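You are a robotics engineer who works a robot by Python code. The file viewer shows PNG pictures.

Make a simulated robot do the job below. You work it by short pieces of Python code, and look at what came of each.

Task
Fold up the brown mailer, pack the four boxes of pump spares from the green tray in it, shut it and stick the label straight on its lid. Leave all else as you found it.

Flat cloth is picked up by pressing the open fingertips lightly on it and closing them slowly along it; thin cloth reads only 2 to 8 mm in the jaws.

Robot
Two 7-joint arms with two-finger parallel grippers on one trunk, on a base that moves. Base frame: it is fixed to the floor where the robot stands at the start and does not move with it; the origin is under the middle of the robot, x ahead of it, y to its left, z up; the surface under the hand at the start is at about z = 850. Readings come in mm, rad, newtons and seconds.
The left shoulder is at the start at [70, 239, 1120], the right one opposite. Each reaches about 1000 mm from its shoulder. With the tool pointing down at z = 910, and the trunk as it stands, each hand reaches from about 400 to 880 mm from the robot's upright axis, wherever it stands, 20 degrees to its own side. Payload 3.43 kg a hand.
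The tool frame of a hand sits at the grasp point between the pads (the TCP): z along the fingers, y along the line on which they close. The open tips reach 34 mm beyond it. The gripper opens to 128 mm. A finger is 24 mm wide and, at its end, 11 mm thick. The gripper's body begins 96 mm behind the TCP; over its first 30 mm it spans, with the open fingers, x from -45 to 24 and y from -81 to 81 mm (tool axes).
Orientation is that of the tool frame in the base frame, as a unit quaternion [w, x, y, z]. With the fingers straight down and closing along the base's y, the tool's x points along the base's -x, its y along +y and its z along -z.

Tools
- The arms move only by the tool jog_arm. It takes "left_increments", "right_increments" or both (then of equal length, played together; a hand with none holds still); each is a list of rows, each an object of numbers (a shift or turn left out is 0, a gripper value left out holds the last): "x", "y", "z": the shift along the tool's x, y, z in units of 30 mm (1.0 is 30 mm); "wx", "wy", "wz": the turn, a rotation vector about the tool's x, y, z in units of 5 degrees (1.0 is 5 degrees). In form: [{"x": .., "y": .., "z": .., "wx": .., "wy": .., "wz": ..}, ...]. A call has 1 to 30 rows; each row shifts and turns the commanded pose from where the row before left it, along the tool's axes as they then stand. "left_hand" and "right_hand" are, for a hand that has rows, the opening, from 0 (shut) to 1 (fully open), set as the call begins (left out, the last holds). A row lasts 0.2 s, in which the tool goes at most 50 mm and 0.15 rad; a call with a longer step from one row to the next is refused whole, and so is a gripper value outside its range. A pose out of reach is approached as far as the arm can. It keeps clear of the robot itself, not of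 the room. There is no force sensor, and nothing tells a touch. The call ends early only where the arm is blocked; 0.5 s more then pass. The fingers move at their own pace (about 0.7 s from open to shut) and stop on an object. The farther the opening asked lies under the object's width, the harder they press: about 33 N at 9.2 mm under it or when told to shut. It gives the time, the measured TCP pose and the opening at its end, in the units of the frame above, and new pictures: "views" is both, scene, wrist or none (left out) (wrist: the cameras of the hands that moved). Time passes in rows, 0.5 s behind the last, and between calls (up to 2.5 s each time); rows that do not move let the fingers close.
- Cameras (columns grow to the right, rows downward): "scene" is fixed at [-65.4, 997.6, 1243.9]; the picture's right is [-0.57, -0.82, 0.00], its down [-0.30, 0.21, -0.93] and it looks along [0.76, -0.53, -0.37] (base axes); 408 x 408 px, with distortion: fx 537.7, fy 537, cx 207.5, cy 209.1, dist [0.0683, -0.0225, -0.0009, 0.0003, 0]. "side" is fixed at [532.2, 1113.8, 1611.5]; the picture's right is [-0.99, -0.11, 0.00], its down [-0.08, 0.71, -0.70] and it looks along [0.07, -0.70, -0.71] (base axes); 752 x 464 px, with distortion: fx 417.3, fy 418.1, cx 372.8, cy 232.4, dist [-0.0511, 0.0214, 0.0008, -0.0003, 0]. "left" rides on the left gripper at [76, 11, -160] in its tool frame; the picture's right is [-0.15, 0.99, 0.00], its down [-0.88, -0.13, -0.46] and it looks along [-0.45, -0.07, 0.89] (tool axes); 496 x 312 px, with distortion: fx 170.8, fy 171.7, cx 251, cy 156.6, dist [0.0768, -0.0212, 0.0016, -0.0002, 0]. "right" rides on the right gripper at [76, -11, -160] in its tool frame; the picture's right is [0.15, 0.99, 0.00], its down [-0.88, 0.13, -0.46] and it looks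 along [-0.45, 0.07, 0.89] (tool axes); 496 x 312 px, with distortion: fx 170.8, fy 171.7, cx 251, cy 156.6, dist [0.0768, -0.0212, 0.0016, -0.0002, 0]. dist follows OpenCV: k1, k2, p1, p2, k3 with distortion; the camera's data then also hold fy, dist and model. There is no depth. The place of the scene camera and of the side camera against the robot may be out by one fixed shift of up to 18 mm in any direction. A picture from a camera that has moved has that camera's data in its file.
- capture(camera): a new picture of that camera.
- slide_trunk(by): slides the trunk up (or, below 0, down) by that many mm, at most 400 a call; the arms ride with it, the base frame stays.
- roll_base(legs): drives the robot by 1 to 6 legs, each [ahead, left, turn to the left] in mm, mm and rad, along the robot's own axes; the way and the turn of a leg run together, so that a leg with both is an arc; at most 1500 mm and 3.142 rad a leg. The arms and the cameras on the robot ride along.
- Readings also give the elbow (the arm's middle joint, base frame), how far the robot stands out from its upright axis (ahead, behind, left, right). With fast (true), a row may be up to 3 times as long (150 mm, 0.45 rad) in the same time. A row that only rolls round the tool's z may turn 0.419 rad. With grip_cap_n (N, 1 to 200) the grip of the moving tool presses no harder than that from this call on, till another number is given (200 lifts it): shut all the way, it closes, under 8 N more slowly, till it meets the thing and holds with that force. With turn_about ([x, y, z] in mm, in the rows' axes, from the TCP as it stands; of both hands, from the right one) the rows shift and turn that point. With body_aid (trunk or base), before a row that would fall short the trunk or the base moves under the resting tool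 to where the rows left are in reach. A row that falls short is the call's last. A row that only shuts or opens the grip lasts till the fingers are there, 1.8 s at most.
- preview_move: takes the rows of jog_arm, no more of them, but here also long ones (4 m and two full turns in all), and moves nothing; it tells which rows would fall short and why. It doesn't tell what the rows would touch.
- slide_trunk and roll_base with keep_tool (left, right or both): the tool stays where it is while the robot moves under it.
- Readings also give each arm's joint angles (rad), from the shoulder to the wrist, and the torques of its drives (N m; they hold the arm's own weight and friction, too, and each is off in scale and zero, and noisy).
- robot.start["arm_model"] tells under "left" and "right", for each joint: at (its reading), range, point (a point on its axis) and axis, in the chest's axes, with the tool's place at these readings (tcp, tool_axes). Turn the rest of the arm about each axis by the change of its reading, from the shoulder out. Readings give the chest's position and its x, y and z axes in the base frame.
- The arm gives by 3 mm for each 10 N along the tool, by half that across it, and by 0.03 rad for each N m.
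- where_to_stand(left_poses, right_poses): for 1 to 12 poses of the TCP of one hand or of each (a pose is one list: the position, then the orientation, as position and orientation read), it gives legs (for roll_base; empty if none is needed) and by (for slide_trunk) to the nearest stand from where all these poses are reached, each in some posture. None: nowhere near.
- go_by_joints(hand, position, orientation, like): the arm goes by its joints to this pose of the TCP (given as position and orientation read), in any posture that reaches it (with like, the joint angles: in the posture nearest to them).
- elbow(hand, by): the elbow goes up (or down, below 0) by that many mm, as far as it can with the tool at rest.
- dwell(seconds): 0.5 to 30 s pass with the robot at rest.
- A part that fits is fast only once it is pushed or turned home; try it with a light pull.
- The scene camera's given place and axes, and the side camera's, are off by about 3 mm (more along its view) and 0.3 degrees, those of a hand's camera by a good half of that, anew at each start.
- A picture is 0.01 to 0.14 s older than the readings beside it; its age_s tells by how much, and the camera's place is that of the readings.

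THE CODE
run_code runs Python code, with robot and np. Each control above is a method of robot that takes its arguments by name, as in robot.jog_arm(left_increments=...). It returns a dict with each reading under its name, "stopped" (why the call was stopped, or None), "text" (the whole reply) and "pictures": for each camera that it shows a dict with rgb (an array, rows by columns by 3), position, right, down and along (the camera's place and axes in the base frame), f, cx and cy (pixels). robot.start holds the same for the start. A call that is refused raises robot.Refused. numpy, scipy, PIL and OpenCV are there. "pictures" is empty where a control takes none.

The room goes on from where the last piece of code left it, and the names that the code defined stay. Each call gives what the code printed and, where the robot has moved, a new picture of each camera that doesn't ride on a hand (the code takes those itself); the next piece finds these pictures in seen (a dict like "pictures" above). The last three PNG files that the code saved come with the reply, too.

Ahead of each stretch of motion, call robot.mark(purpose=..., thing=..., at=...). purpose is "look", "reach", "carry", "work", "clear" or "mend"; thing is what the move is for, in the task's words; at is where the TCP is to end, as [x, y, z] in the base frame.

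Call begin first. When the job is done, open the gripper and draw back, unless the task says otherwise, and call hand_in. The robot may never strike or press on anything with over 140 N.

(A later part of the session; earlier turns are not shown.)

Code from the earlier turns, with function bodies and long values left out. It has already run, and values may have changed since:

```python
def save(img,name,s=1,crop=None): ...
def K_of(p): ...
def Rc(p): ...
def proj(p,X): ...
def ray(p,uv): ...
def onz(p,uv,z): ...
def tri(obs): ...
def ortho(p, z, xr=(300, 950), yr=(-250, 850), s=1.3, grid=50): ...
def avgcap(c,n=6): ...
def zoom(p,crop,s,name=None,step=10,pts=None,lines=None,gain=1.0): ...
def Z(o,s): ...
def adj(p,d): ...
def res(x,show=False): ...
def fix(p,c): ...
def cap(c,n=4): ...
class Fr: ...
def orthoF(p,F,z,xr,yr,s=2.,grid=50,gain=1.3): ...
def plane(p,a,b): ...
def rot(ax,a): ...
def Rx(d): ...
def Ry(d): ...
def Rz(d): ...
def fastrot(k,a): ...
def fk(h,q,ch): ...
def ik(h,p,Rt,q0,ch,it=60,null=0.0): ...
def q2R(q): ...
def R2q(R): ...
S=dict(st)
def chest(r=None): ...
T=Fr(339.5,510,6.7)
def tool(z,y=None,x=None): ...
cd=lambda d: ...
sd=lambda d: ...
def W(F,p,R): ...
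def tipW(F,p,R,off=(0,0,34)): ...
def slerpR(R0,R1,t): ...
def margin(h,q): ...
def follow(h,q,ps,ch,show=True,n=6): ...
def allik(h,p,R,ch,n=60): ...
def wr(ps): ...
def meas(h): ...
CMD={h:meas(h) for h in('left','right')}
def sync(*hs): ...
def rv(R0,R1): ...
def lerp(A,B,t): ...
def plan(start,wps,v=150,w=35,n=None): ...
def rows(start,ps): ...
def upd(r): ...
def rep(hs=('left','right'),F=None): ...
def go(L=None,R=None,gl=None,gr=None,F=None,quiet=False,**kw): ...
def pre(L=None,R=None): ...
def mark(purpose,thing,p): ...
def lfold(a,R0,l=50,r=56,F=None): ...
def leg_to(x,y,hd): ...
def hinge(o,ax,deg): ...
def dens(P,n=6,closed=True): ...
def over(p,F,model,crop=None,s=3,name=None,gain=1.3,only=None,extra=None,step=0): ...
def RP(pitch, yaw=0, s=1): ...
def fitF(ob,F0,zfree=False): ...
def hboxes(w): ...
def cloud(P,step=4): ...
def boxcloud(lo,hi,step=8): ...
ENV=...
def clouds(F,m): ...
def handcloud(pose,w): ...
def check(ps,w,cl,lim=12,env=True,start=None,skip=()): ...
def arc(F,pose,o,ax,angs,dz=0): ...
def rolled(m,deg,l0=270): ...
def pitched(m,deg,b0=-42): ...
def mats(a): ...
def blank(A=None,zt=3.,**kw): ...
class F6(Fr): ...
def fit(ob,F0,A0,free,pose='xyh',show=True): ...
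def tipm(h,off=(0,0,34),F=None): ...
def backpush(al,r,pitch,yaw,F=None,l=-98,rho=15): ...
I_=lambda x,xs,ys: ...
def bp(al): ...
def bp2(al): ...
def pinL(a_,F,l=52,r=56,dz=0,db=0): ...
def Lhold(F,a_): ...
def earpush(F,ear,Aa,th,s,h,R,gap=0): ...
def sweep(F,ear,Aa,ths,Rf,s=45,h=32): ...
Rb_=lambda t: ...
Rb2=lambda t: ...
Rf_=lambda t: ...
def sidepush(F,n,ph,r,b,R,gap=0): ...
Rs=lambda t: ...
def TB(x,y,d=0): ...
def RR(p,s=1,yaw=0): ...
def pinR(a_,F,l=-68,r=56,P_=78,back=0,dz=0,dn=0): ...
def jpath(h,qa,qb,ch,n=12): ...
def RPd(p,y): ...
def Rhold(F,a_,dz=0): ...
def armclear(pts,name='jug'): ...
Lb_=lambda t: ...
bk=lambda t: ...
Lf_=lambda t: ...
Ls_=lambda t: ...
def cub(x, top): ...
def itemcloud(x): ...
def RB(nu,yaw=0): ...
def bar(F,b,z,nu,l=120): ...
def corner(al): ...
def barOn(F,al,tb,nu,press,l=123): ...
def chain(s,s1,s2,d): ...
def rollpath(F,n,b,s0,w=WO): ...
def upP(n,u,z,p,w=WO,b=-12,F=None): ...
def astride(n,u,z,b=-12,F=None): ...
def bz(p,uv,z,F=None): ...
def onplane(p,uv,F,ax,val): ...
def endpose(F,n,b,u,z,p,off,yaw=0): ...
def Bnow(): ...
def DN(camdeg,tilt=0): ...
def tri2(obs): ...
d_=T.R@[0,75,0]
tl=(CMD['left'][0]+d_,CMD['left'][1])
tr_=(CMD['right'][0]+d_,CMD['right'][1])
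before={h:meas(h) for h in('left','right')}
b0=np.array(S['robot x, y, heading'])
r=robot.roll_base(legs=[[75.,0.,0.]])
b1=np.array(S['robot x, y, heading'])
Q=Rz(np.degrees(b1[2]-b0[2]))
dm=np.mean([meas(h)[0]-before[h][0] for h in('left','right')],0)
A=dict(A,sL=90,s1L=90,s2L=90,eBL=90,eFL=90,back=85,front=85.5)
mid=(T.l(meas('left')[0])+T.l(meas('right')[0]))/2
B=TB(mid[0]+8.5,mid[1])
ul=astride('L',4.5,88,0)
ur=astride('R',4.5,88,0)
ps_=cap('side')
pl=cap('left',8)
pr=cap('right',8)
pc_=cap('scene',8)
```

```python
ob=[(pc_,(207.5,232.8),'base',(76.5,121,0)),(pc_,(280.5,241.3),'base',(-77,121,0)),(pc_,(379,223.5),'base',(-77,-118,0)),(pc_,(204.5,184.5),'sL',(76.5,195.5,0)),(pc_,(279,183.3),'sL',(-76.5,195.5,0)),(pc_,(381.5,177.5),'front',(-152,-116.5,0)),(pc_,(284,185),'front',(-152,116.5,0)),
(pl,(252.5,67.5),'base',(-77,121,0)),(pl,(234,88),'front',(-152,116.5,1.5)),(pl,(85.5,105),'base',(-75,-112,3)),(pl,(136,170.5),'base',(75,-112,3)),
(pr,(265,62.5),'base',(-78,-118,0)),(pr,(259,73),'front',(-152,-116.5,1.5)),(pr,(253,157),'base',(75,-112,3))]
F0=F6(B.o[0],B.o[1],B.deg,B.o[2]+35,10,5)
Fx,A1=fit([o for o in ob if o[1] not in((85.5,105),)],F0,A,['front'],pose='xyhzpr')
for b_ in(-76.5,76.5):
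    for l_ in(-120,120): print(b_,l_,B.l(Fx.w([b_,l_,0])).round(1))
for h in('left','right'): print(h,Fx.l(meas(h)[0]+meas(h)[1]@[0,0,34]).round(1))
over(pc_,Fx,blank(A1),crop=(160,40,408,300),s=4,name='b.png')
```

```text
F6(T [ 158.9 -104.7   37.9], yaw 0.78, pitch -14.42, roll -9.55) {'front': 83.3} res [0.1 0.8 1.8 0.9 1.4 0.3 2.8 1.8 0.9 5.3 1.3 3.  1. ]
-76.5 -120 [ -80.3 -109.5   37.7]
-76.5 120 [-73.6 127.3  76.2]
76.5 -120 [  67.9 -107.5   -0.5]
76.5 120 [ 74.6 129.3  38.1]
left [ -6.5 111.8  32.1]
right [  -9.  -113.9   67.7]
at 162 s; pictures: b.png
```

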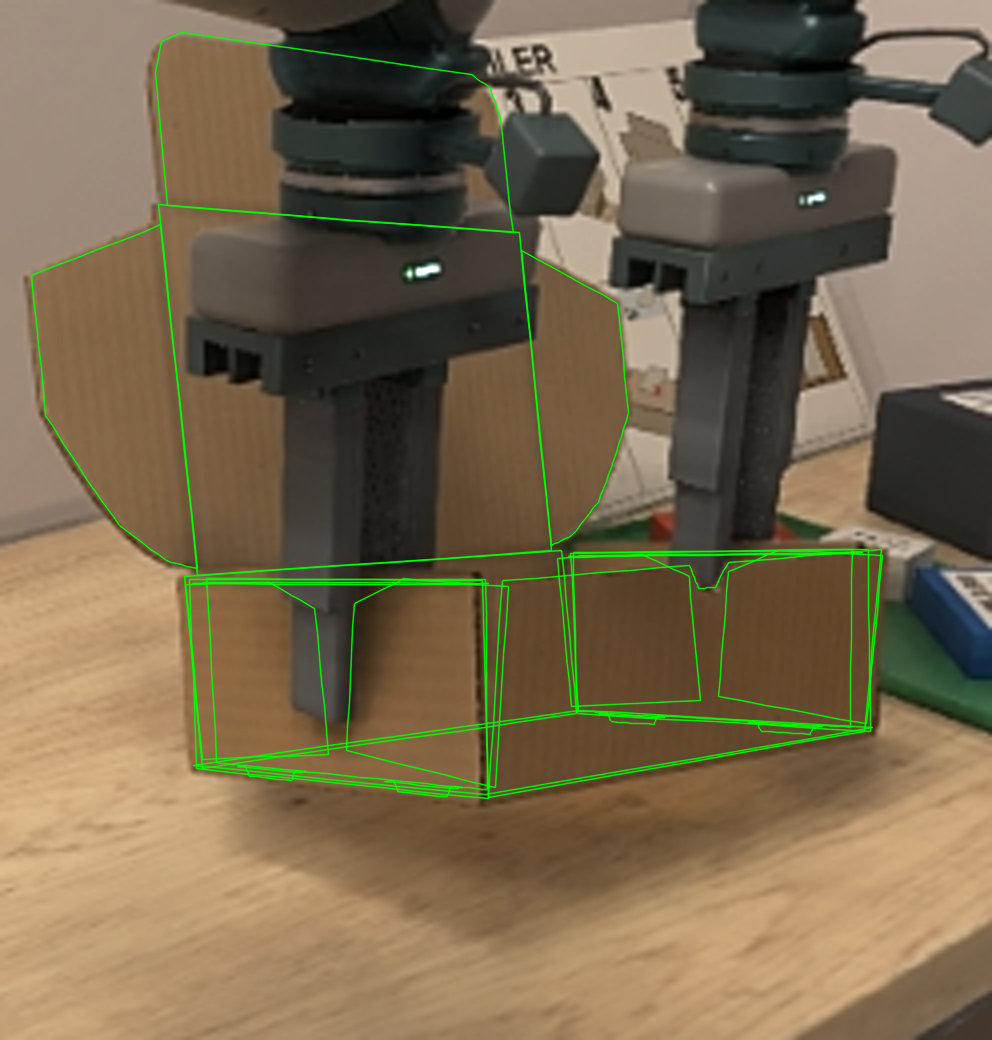

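```python
dl=astride('L',6,28,-2)
mark('mend','brown mailer',dl)
go(L=plan(CMD['left'],[dl],v=60),F=B); rep(('right',),B)
ps_=cap('side'); pl=cap('left',8); pr=cap('right',8); pc_=cap('scene',8)
zoom(pl,(50,50,290,200),4,'a.png',gain=2.0,step=0)
zoom(pr,(220,50,460,200),4,'b.png',gain=2.0,step=0)
over(pc_,B,blank(A),crop=(160,40,408,300),s=4,name='c.png')
```

```text
t 163.6 rows 7
left tcp [-1.000e-01  1.142e+02  6.330e+01] dev [1.9 0.2 1.3] [ 0.1 -0.   0.2] grip 21.8 q [ 1.28  0.51 -1.71  1.68  1.27 -1.33  1.23] elbow [ 18. 294. 393.]
right tcp [   2.8 -113.4  120.9] dev [ 2.8  2.1 -1.1] [ 0.1 -0.2  0.2] grip 21.6 q [ 1.54  0.44 -1.94  1.72  1.47 -1.19  1.3 ] elbow [  45. -518.  488.]
at 164 s; pictures: scene, side, a.png, b.png, c.png
```

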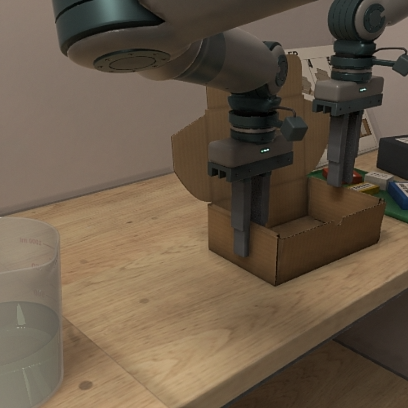

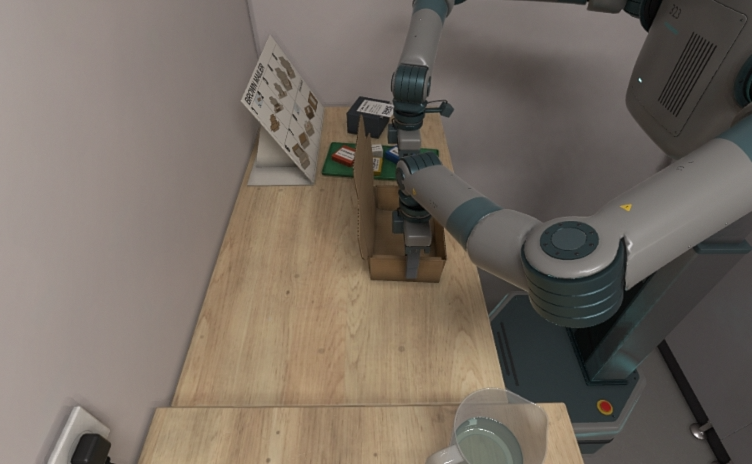

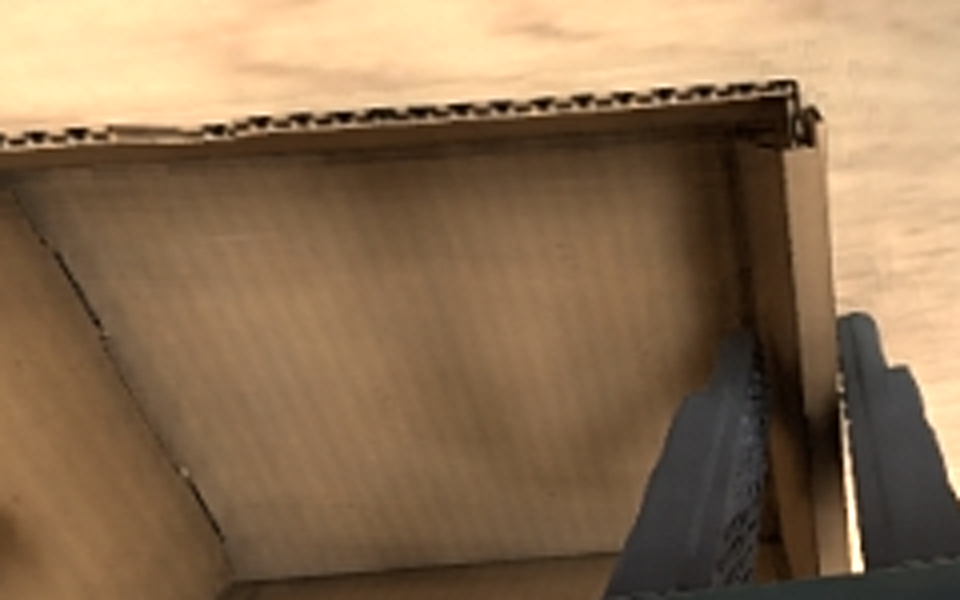

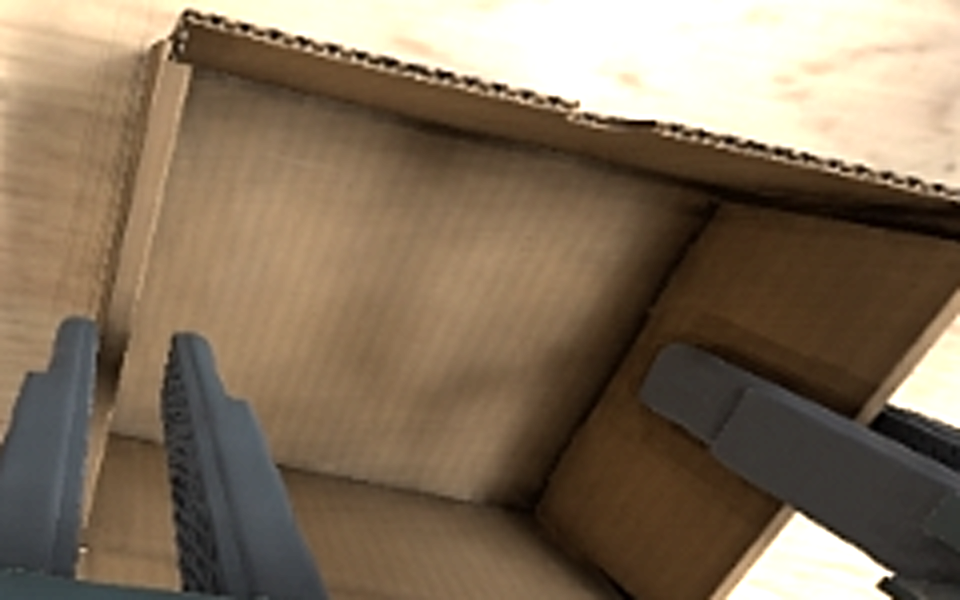

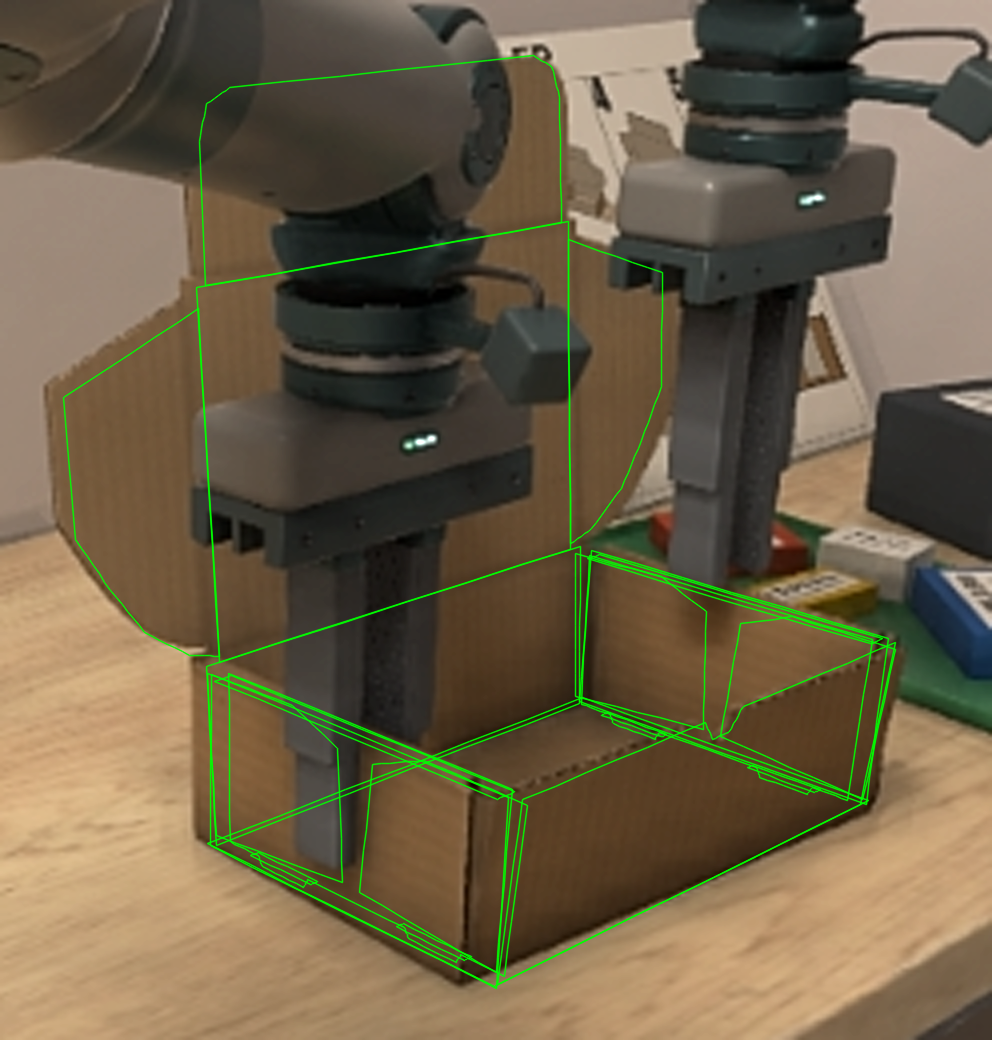

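```python
tg=astride('L',3,27.5,-2)
mark('work','tabs of the left inner wall',astride('L',3,14,-2))
go(L=plan(CMD['left'],[tg],n=2)+[tg],gl=0,F=B)
pr1=cap('right',12)
go(L=[CMD['left']]+plan(CMD['left'],[astride('L',3,14,-2)],v=25),gl=0,grip_cap_n=12,F=B)
pr=cap('right',12); pl=cap('left',8); pc_=cap('scene',8)
zoom(pr1,(340,90,420,190),10,'a.png',gain=3.0,step=10)
zoom(pr,(340,90,420,190),10,'b.png',gain=3.0,step=10)
zoom(pl,(190,50,290,200),6,'c.png',gain=2.0,step=0)
```

```text
t 164.5 rows 3
left tcp [1.000e-01 1.151e+02 6.190e+01] dev [ 2.1 -1.9  0.4] [-0.1  0.   0.1] grip 8.5 q [ 1.27  0.52 -1.7   1.68  1.27 -1.32  1.22] elbow [ 16. 296. 393.]
t 166.0 rows 5
left tcp [ -0.8 115.2  56.8] dev [ 1.2 -1.8  8.8] [-0.  -0.3 -0.2] grip 9.2 q [ 1.26  0.51 -1.7   1.66  1.26 -1.32  1.22] elbow [ 13. 295. 388.]
at 166 s; pictures: scene, side, a.png, b.png, c.png
```

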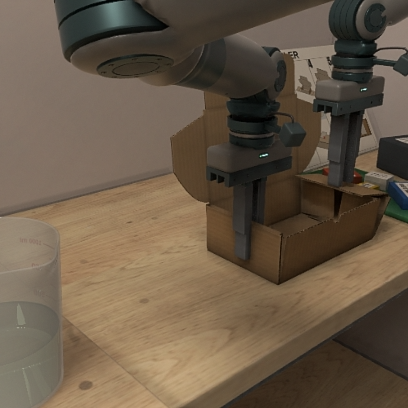

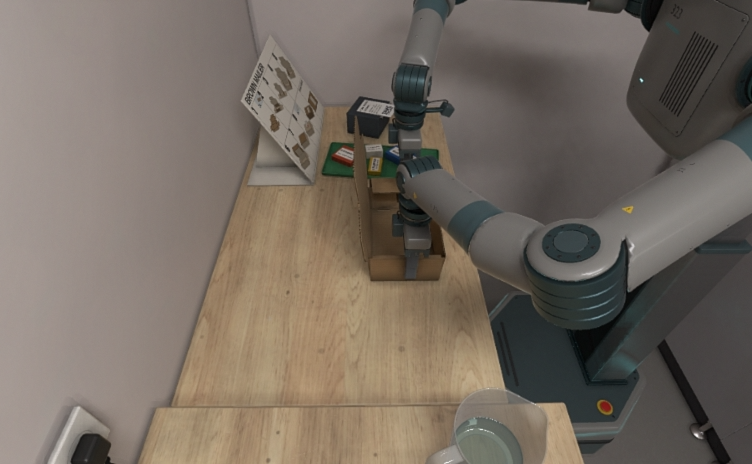

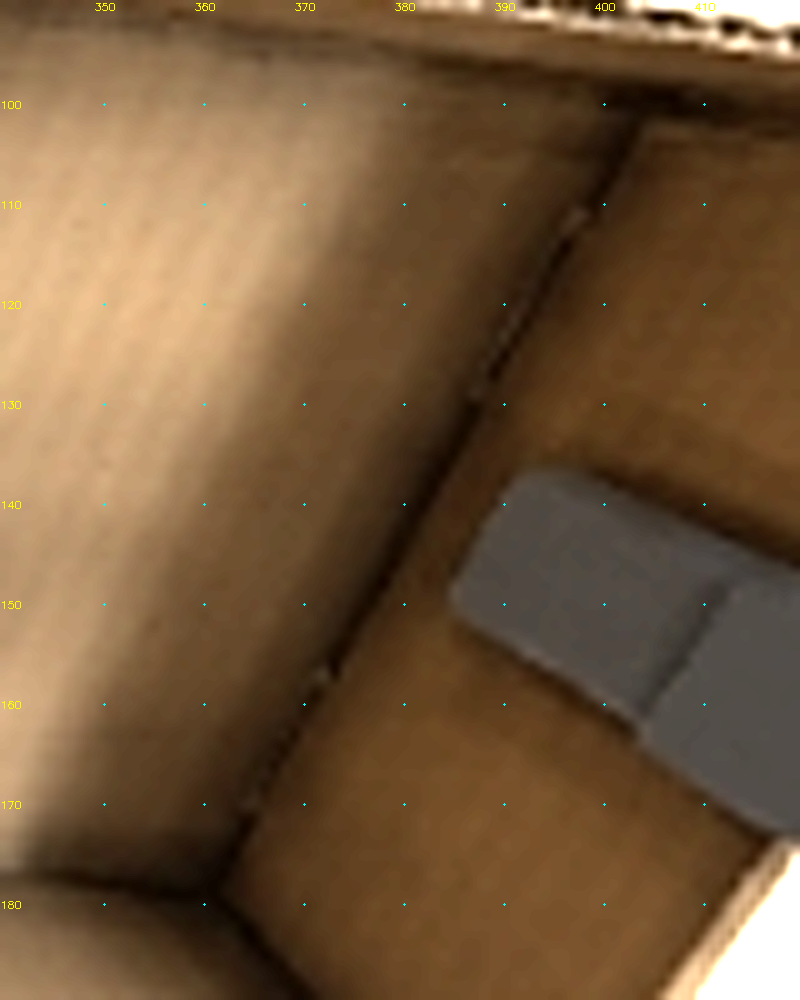

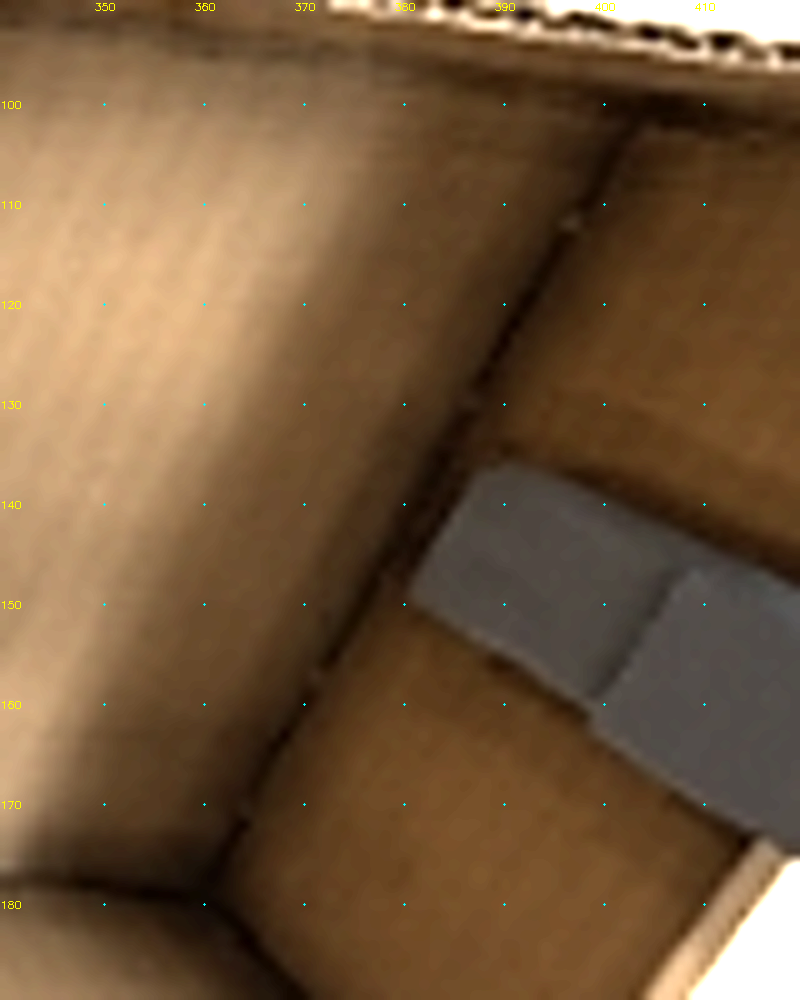

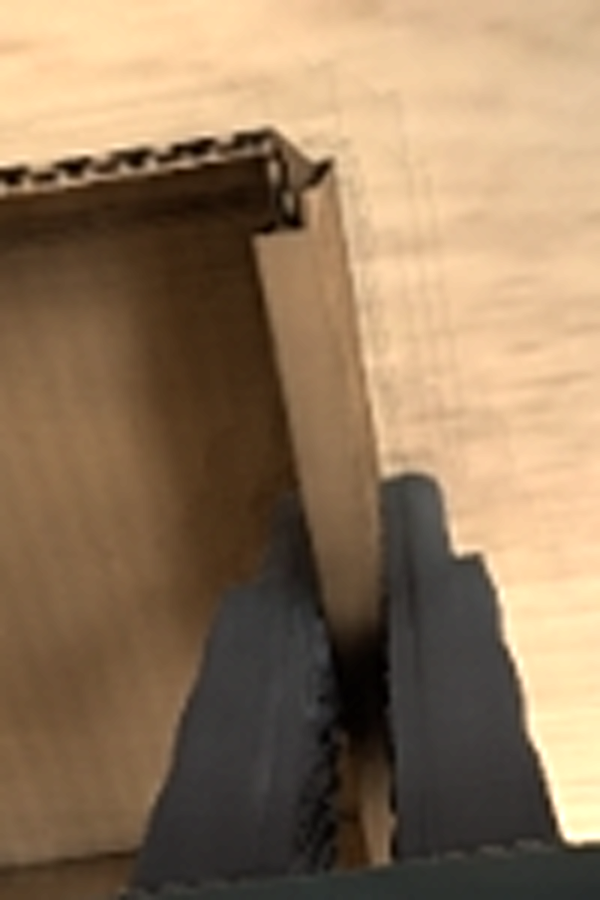

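```python
ps_=cap('side',8)
zoom(pc_,(280,140,408,260),8,'a.png',gain=1.6,step=10)
zoom(pr,(170,20,370,200),5,'b.png',gain=1.5,step=10)
zoom(pl,(0,70,160,230),6,'c.png',gain=1.8,step=10)
save(pr1['rgb'],'d.png',s=1)
rep(F=B)
```

```text
left tcp [ -0.8 115.2  56.8] dev [ 1.2 -1.8  8.8] [-0.  -0.3 -0.2] grip 9.2 q [ 1.26  0.51 -1.7   1.66  1.26 -1.32  1.22] elbow [ 13. 295. 388.]
right tcp [   0.6 -112.1  120.1] dev [ 0.6  3.4 -1.9] [ 0.1 -0.3  0.2] grip 21.6 q [ 1.54  0.44 -1.94  1.72  1.47 -1.19  1.3 ] elbow [  42. -520.  486.]
at 166 s; pictures: b.png, c.png, d.png
```

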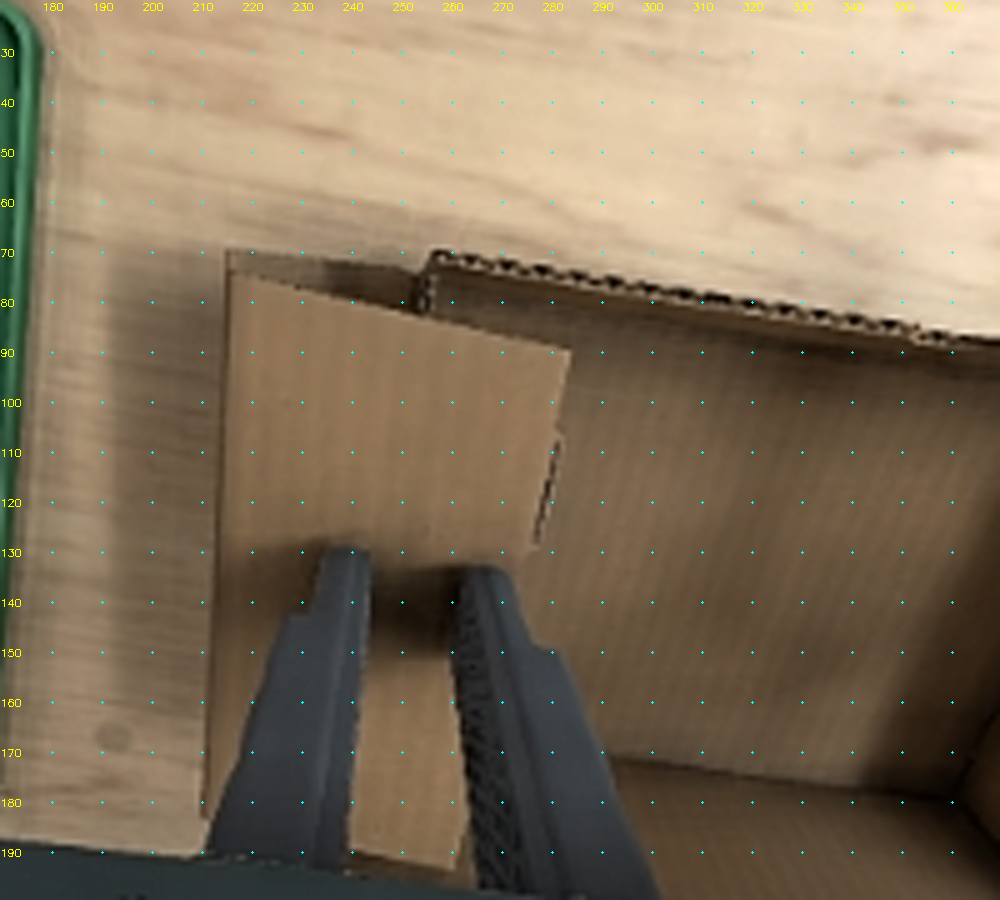

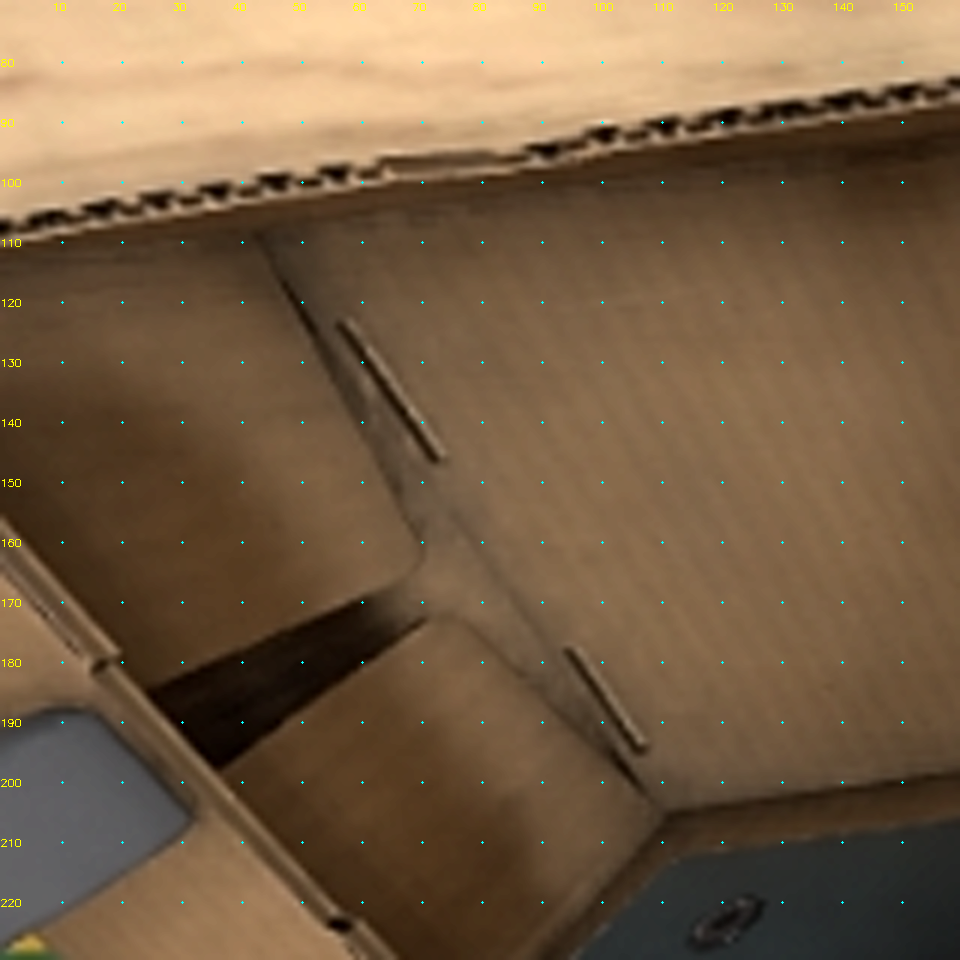

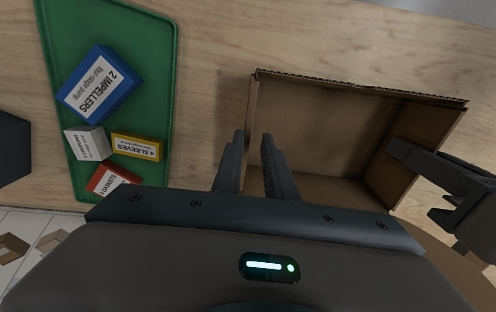

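```python
pc_=cap('scene',16); pr=cap('right',12); pl=cap('left',12)
zoom(pc_,(198,192,298,252),10,'a.png',gain=1.7,step=5)
zoom(pc_,(290,160,400,250),9,'b.png',gain=1.7,step=10)
zoom(pr,(400,90,480,200),9,'c.png',gain=2.0,step=10)
```

```text
at 166 s; pictures: a.png, b.png, c.png
```

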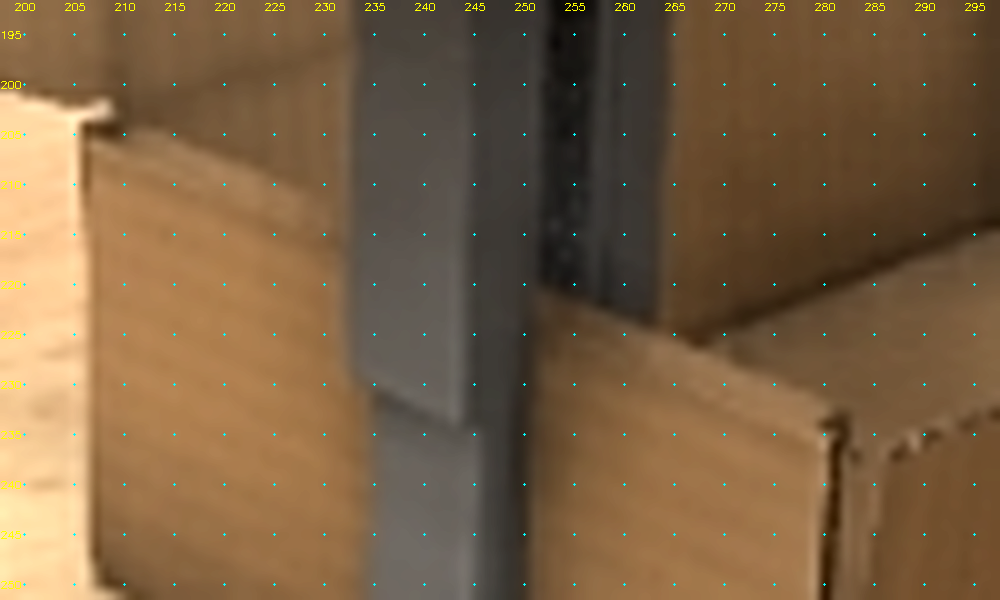

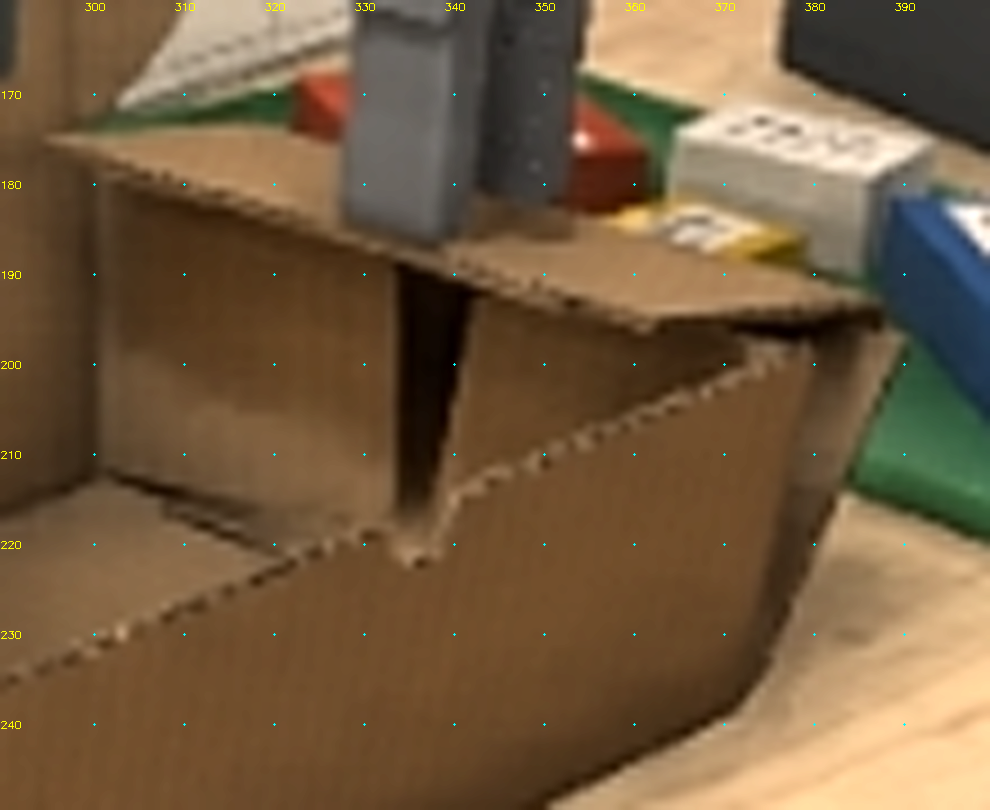

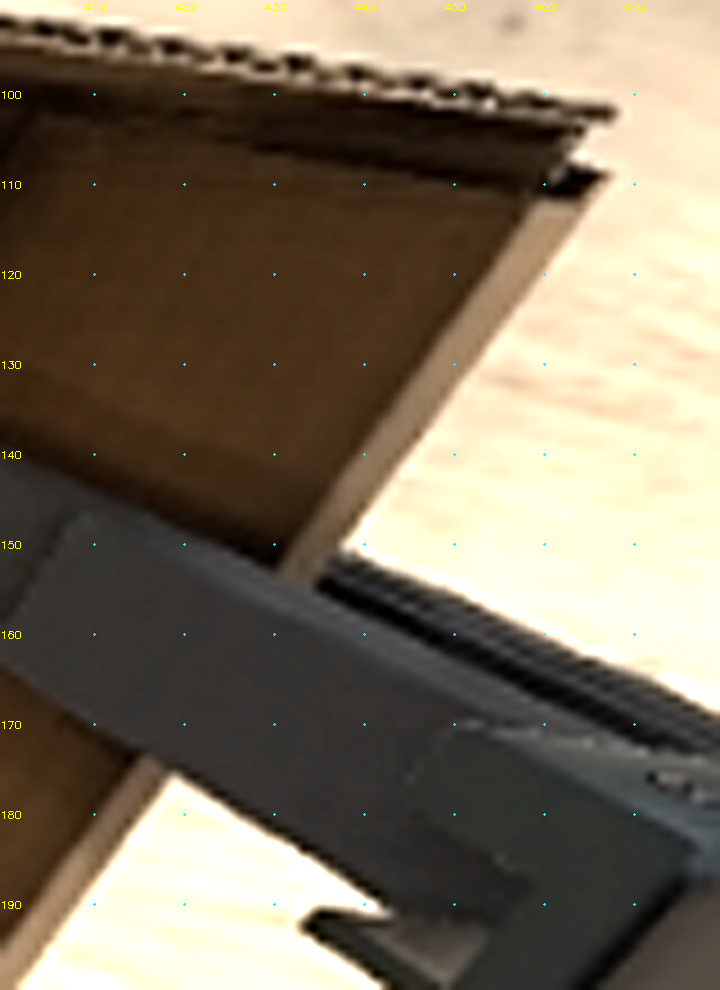

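```python
ob=[(pc_,(207,251),'base',(76.5,121,0)),(pc_,(206,204),'back',(152,117,0)),(pc_,(279.7,235.5),'sL',(-76.5,196,0)),(pc_,(286,237.5),'front',(-152,116.5,0)),(pc_,(372,238),'base',(-77,-118,0)),(pc_,(379,198.5),'front',(-152,-116.5,0)),(pc_,(389.7,197),'sR',(-76.5,-195.5,0)),(pc_,(361.5,195.5),'s2R',(-71,-276,1.5)),(pc_,(294.5,175),'s2R',(71,-276,1.5)),
(pr,(257,70.5),'front',(-152,-116.5,1.5)),(pr,(215,69.7),'sR',(-76.5,-195.5,0)),(pr,(283.5,90),'s2R',(-71,-276,0)),(pr,(468,102),'front',(-152,116.5,1.5)),(pr,(466.5,109),'sL',(-76.5,196,0)),(pr,(361,179),'base',(75,112,3)),
(pl,(65,134.7),'base',(-40,-112.5,3)),(pl,(101,186),'base',(40,-112.5,3)),(pl,(234.5,72),'front',(-152,116.5,1.5)),(pl,(110.5,205.5),'base',(75,-115,3))]
Fx,A1=fit(ob,B,dict(A,sR=58,s1R=50,s2R=60),['front','back','sR','s1R','s2R'])
B=TB(*T.l(Fx.o)[:2],Fx.deg-T.deg); A=dict(A1,eBR=80,eFR=80); print('L tcp',B.l(meas('left')[0]).round(1),'R',B.l(meas('right')[0]).round(1))
over(pc_,B,blank(A),crop=(160,40,408,300),s=4,name='c.png')
Lc_=handcloud(meas('left'),9)
for p,b_,yw in ((35,34,0),(35,38,6),(40,36,0),(30,34,0),(30,38,8)):
    R_=RR(p,1,-yw); p_=tipW(B,(b_,114.5,78.5),R_,off=(0,-11,34))
    cl=clouds(B,blank(A,sR=50,s1R=45,s2R=50)); cl['L']=Lc_
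    print(p,b_,yw,end=' '); check([p_],0,cl,lim=22,skip=('s1L','s2L','sL','eBL','eFL'))
```

```text
F6(T [ 172.3 -116.3    0. ], yaw 0.02, pitch 0.00, roll 0.00) {'front': 85.0, 'back': 84.5, 'sR': 59.0, 's1R': 54.6, 's2R': 56.5} res [1.2 0.6 1.  1.1 1.7 1.2 1.  1.  0.1 1.6 0.2 1.6 0.2 2.3 1.9 2.3 2.  2.7
 1.3]
L tcp [-11.3 116.9  56.8] R [ -10.  -110.4  120.1]
35 34 0 close: {'hous/lid': (21.4, 0), 'sbox/lid': (3.0, 0), 'wrist/lid': (11.8, 0), 'sbox/tuck': (12.6, 0), 'wrist/tuck': (18.6, 0), 'wrist/wR': (14.8, 0), 'tip+/L': (21.5, 0), 'fin+/L': (6.8, 0), 'tip-/L': (21.5, 0), 'fin-/L': (11.3, 0), 'rail/L': (-7.5, 0), 'hous/L': (4.0, 0)}
35 38 6 close: {'sbox/lid': (13.5, 0), 'sbox/tuck': (21.4, 0), 'fin+/L': (4.3, 0), 'fin-/L': (6.8, 0), 'rail/L': (-12.2, 0), 'hous/L': (1.2, 0)}
40 36 0 close: {'hous/lid': (21.0, 0), 'sbox/lid': (2.5, 0), 'wrist/lid': (11.5, 0), 'sbox/tuck': (10.6, 0), 'wrist/tuck': (16.6, 0), 'wrist/wR': (15.9, 0), 'fin+/L': (6.3, 0), 'fin-/L': (12.1, 0), 'rail/L': (-5.6, 0), 'hous/L': (-1.6, 0)}
30 34 0 close: {'hous/lid': (19.8, 0), 'sbox/lid': (1.9, 0), 'wrist/lid': (10.2, 0), 'sbox/tuck': (12.7, 0), 'wrist/tuck': (18.6, 0), 'wrist/wR': (12.1, 0), 'hous/s2R': (8.9, 0), 'tip+/L': (21.5, 0), 'fin+/L': (10.2, 0), 'tip-/L': (21.5, 0), 'fin-/L': (17.4, 0), 'rail/L': (-7.5, 0), 'hous/L': (10.7, 0)}
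30 38 8 close: {'sbox/lid': (17.8, 0), 'hous/s2R': (6.9, 0), 'fin+/L': (3.0, 0), 'fin-/L': (13.1, 0), 'rail/L': (-10.6, 0), 'hous/L': (6.9, 0)}
at 166 s; pictures: c.png
```

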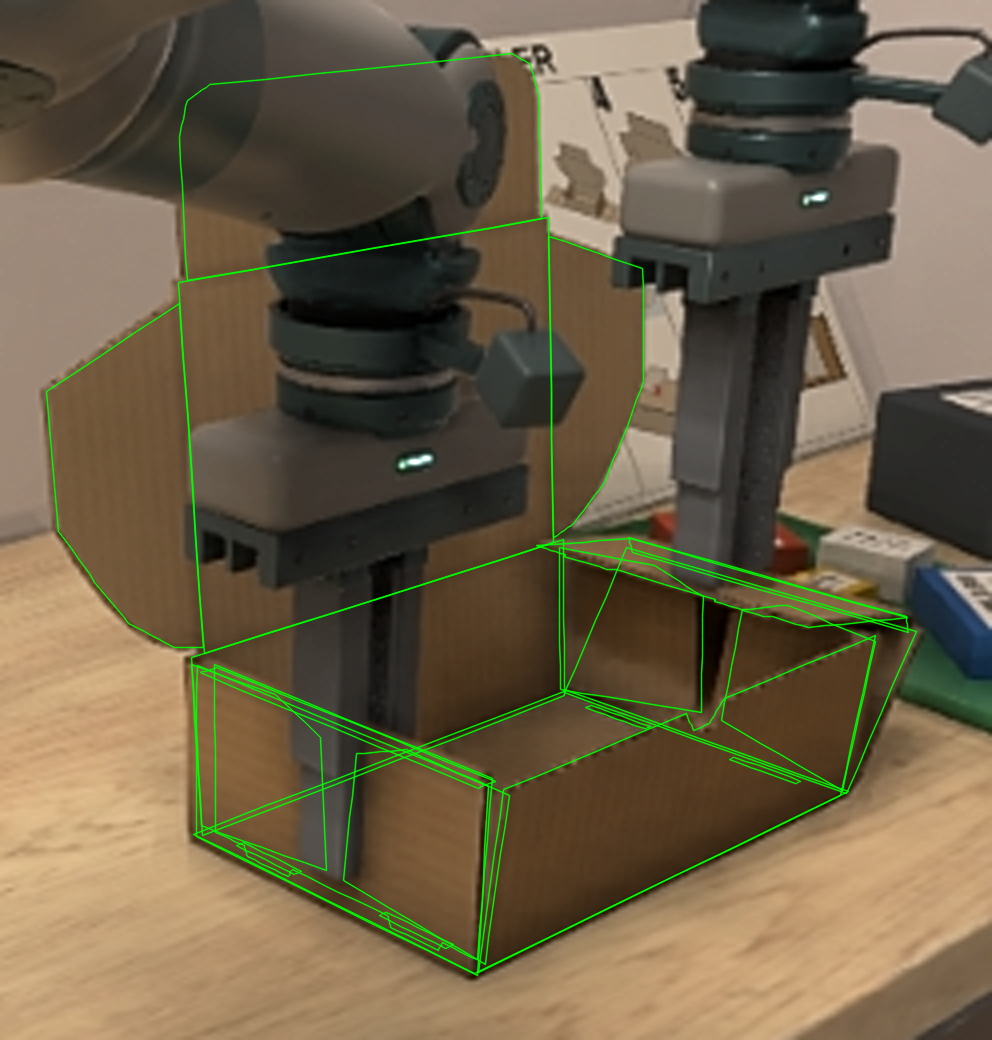

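```python
import io,contextlib
def quiet(f,*a,**k):
    with contextlib.redirect_stdout(io.StringIO()): return f(*a,**k)
cl=clouds(B,blank(A,sR=50,s1R=45,s2R=50)); cl['L']=Lc_
qr=np.array(S['right_joint angles']); ch=chest()
for b_ in(-42,-48):
  for p in(25,33,42):
    for yw in(20,32,45):
        R_=RR(p,1,-yw); p_=tipW(B,(b_,114.5,78.5),R_,off=(12,-11,34)) if False else tipW(B,(b_,114.5,78.5),R_,off=(0,-11,34))
        o1=quiet(check,[p_],0,cl,lim=40,skip=('s1L','s2L','sL','eBL','eFL'))
        k_=min(o1,key=lambda k:o1[k][0]); k2=sorted(o1,key=lambda k:o1[k][0])[:3]
        o_=follow('right',qr,[p_],ch,show=False,n=12)
        print(b_,p,yw,[(k[0]+'/'+k[1],o1[k][0]) for k in k2],o_[0][0].round(2),round(o_[0][1],1))
```

```text
-42 25 20 [('rail/front', -4.7), ('hous/front', -0.1), ('rail/L', 4.7)] [ 0.82  0.49 -1.43  1.82  0.7  -0.38  1.77] 0.0
-42 25 32 [('tip+/L', 4.8), ('tip-/L', 6.4), ('fin-/front', 15.7)] [ 0.66  0.45 -1.3   1.91  0.26 -0.59  2.12] 0.0
-42 25 45 [('tip+/L', 4.6), ('tip-/L', 7.9), ('rail/L', 13.1)] [ 0.53  0.37 -1.24  1.97 -0.06 -0.83  2.33] 0.0
-42 33 20 [('rail/L', -0.3), ('tip+/L', 3.7), ('tip-/L', 6.1)] [ 0.92  0.47 -1.48  1.84  0.72 -0.55  1.85] 0.0
-42 33 32 [('tip+/L', 4.6), ('tip-/L', 5.5), ('rail/L', 10.7)] [ 0.79  0.43 -1.39  1.93  0.36 -0.75  2.16] 0.0
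-42 33 45 [('rail/L', 0.5), ('tip+/L', 2.8), ('tip-/L', 6.5)] [ 0.67  0.35 -1.32  1.99  0.1  -0.99  2.36] 0.0
-42 42 20 [('rail/L', -5.6), ('sbox/L', -1.5), ('hous/L', 0.5)] [ 1.03  0.42 -1.55  1.85  0.8  -0.71  1.9 ] 0.0
-42 42 32 [('rail/L', -4.9), ('tip+/L', 1.2), ('sbox/L', 4.4)] [ 0.93  0.39 -1.48  1.92  0.51 -0.9   2.2 ] 0.0
-42 42 45 [('rail/L', -8.2), ('hous/L', -3.7), ('tip+/L', 2.5)] [ 0.82  0.32 -1.4   1.97  0.29 -1.13  2.39] 0.0
-48 25 20 [('rail/front', -4.8), ('hous/front', -0.2), ('rail/L', 10.5)] [ 0.81  0.5  -1.42  1.83  0.67 -0.39  1.79] 0.0
-48 25 32 [('tip+/L', 10.4), ('tip-/L', 12.1), ('fin-/front', 12.9)] [ 0.65  0.45 -1.3   1.93  0.24 -0.6   2.13] 0.0
-48 25 45 [('tip+/L', 10.2), ('fin-/front', 12.3), ('tip-/L', 13.4)] [ 0.52  0.37 -1.24  1.98 -0.07 -0.84  2.33] 0.0
-48 33 20 [('rail/L', 4.0), ('tip+/L', 9.5), ('tip-/L', 11.8)] [ 0.91  0.47 -1.48  1.86  0.7  -0.56  1.86] 0.0
-48 33 32 [('tip+/L', 9.0), ('rail/L', 10.8), ('tip-/L', 11.3)] [ 0.78  0.43 -1.39  1.95  0.35 -0.76  2.17] 0.0
-48 33 45 [('rail/L', 0.2), ('tip+/L', 8.2), ('tip-/L', 12.1)] [ 0.66  0.35 -1.33  2.    0.09 -1.    2.36] 0.0
-48 42 20 [('rail/L', -4.0), ('sbox/L', 0.0), ('hous/L', 3.9)] [ 1.02  0.42 -1.55  1.86  0.78 -0.72  1.92] 0.0
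-48 42 32 [('rail/L', -3.1), ('hous/L', 3.7), ('tip+/L', 6.6)] [ 0.92  0.39 -1.48  1.94  0.5  -0.91  2.21] 0.0
-48 42 45 [('rail/L', -9.4), ('hous/L', -4.9), ('tip+/L', 6.9)] [ 0.81  0.32 -1.4   1.98  0.28 -1.14  2.4 ] 0.0
at 166 s; pictures: none, as the robot has not moved
```

```python
Rp_=RR(27,1,-35)
def topR(z,l=114.5,b=-47): return tipW(B,(b,l,z),Rp_,off=(0,-11,34))
wp=[(tipW(B,(-18,-62,122),RR(72,1,-8)),dict(v=130,w=40,r=25)),(tipW(B,(-50,70,125),RR(36,1,-30)),dict(v=170,w=40,r=25)),(topR(103,110),dict(v=120,w=40,r=10)),(topR(86),dict(v=70))]
trR=plan(CMD['right'],wp); print(len(trR))
out=check(trR[2:],0,cl,lim=20,skip=('s1L','s2L','sL','eBL','eFL'))
o_=follow('right',qr,[w_[0] for w_ in wp],ch)
assert min(v_[0] for v_ in out.values())>7
mark('reach','top of the left inner wall',topR(78))
go(R=trR,gr=0,F=B); rep(('left',),B); print('edge',tipm('right',(0,-11,34)))
ps_=cap('side'); pl=cap('left',8); pr=cap('right',8); pc_=cap('scene',8)
zoom(pc_,(190,150,400,295),5,'a.png',gain=1.6,step=0)
over(pl,B,blank(A),crop=(100,20,340,200),s=4,name='b.png',gain=1.6,only=('s1L','front','base'))
over(pr,B,blank(A),crop=(130,40,370,200),s=4,name='c.png',gain=1.6,only=('s1L','front','base'))
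```

```text
12
close: {'tip+/L': (5.5, 4.5), 'fin+/L': (9.1, 4.5), 'tip-/L': (10.9, 9), 'fin-/L': (16.7, 5), 'rail/L': (19.9, 9)}
  right 0.0 0.66 [ 1.45  0.55 -1.76  1.82  1.45 -1.04  1.41] elbow [  21. -567.  456.]
  right 0.0 0.44 [ 0.92  0.56 -1.45  2.07  0.51 -0.79  2.17] elbow [ -51. -568.  282.]
  right 0.0 0.45 [ 0.65  0.44 -1.26  2.01  0.25 -0.76  2.14] elbow [-105. -521.  196.]
  right 0.0 0.51 [ 0.58  0.41 -1.2   1.97  0.26 -0.74  2.05] elbow [-125. -510.  177.]
Traceback (most recent call last):
  File "code123", line 8, in <module>
    assert min(v_[0] for v_ in out.values())>7
           ^^^^^^^^^^^^^^^^^^^^^^^^^^^^^^^^^^^
AssertionError
at 166 s; pictures: none, as the robot has not moved
```

```python
wp=[(tipW(B,(-32,-62,120),RR(72,1,-8)),dict(v=130,w=40,r=25)),(tipW(B,(-64,60,116),RR(36,1,-30)),dict(v=170,w=40,r=25)),(topR(101,110,-51),dict(v=120,w=40,r=10)),(topR(86,114.5,-48),dict(v=70))]
trR=plan(CMD['right'],wp); print(len(trR))
out=check(trR[2:],0,cl,lim=20,skip=('s1L','s2L','sL','eBL','eFL'))
assert min(v_[0] for v_ in out.values())>8
mark('reach','top of the left inner wall',topR(78))
go(R=trR,gr=0,F=B); rep(('left',),B); print('edge',tipm('right',(0,-11,34)))
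ps_=cap('side'); pl=cap('left',8); pr=cap('right',8); pc_=cap('scene',8)
zoom(pc_,(190,150,400,295),5,'a.png',gain=1.6,step=0)
over(pl,B,blank(A),crop=(100,20,340,200),s=4,name='b.png',gain=1.6,only=('s1L','front','base'))
over(pr,B,blank(A),crop=(130,40,370,200),s=4,name='c.png',gain=1.6,only=('s1L','front','base'))
```

```text
12
close: {'tip+/L': (9.8, 9), 'tip-/L': (11.9, 9), 'rail/L': (19.9, 9)}
t 169.9 rows 12
right tcp [-61.7  96.2 111.3] dev [0.8 2.5 0.1] [ 0.1 -0.1 -0. ] grip 0.0 q [ 0.76  0.45 -1.43  1.97  0.11 -0.7   2.37] elbow [ -79. -523.  220.]
left tcp [-11.3 116.9  56.4] dev [ 1.2 -1.8  8.4] [ 0.1 -0.2 -0. ] grip 9.2 q [ 1.27  0.51 -1.72  1.66  1.27 -1.31  1.22] elbow [ 14. 295. 394.]
edge [-47.1 117.   86.1]
at 170 s; pictures: scene, side, a.png, b.png, c.png
```

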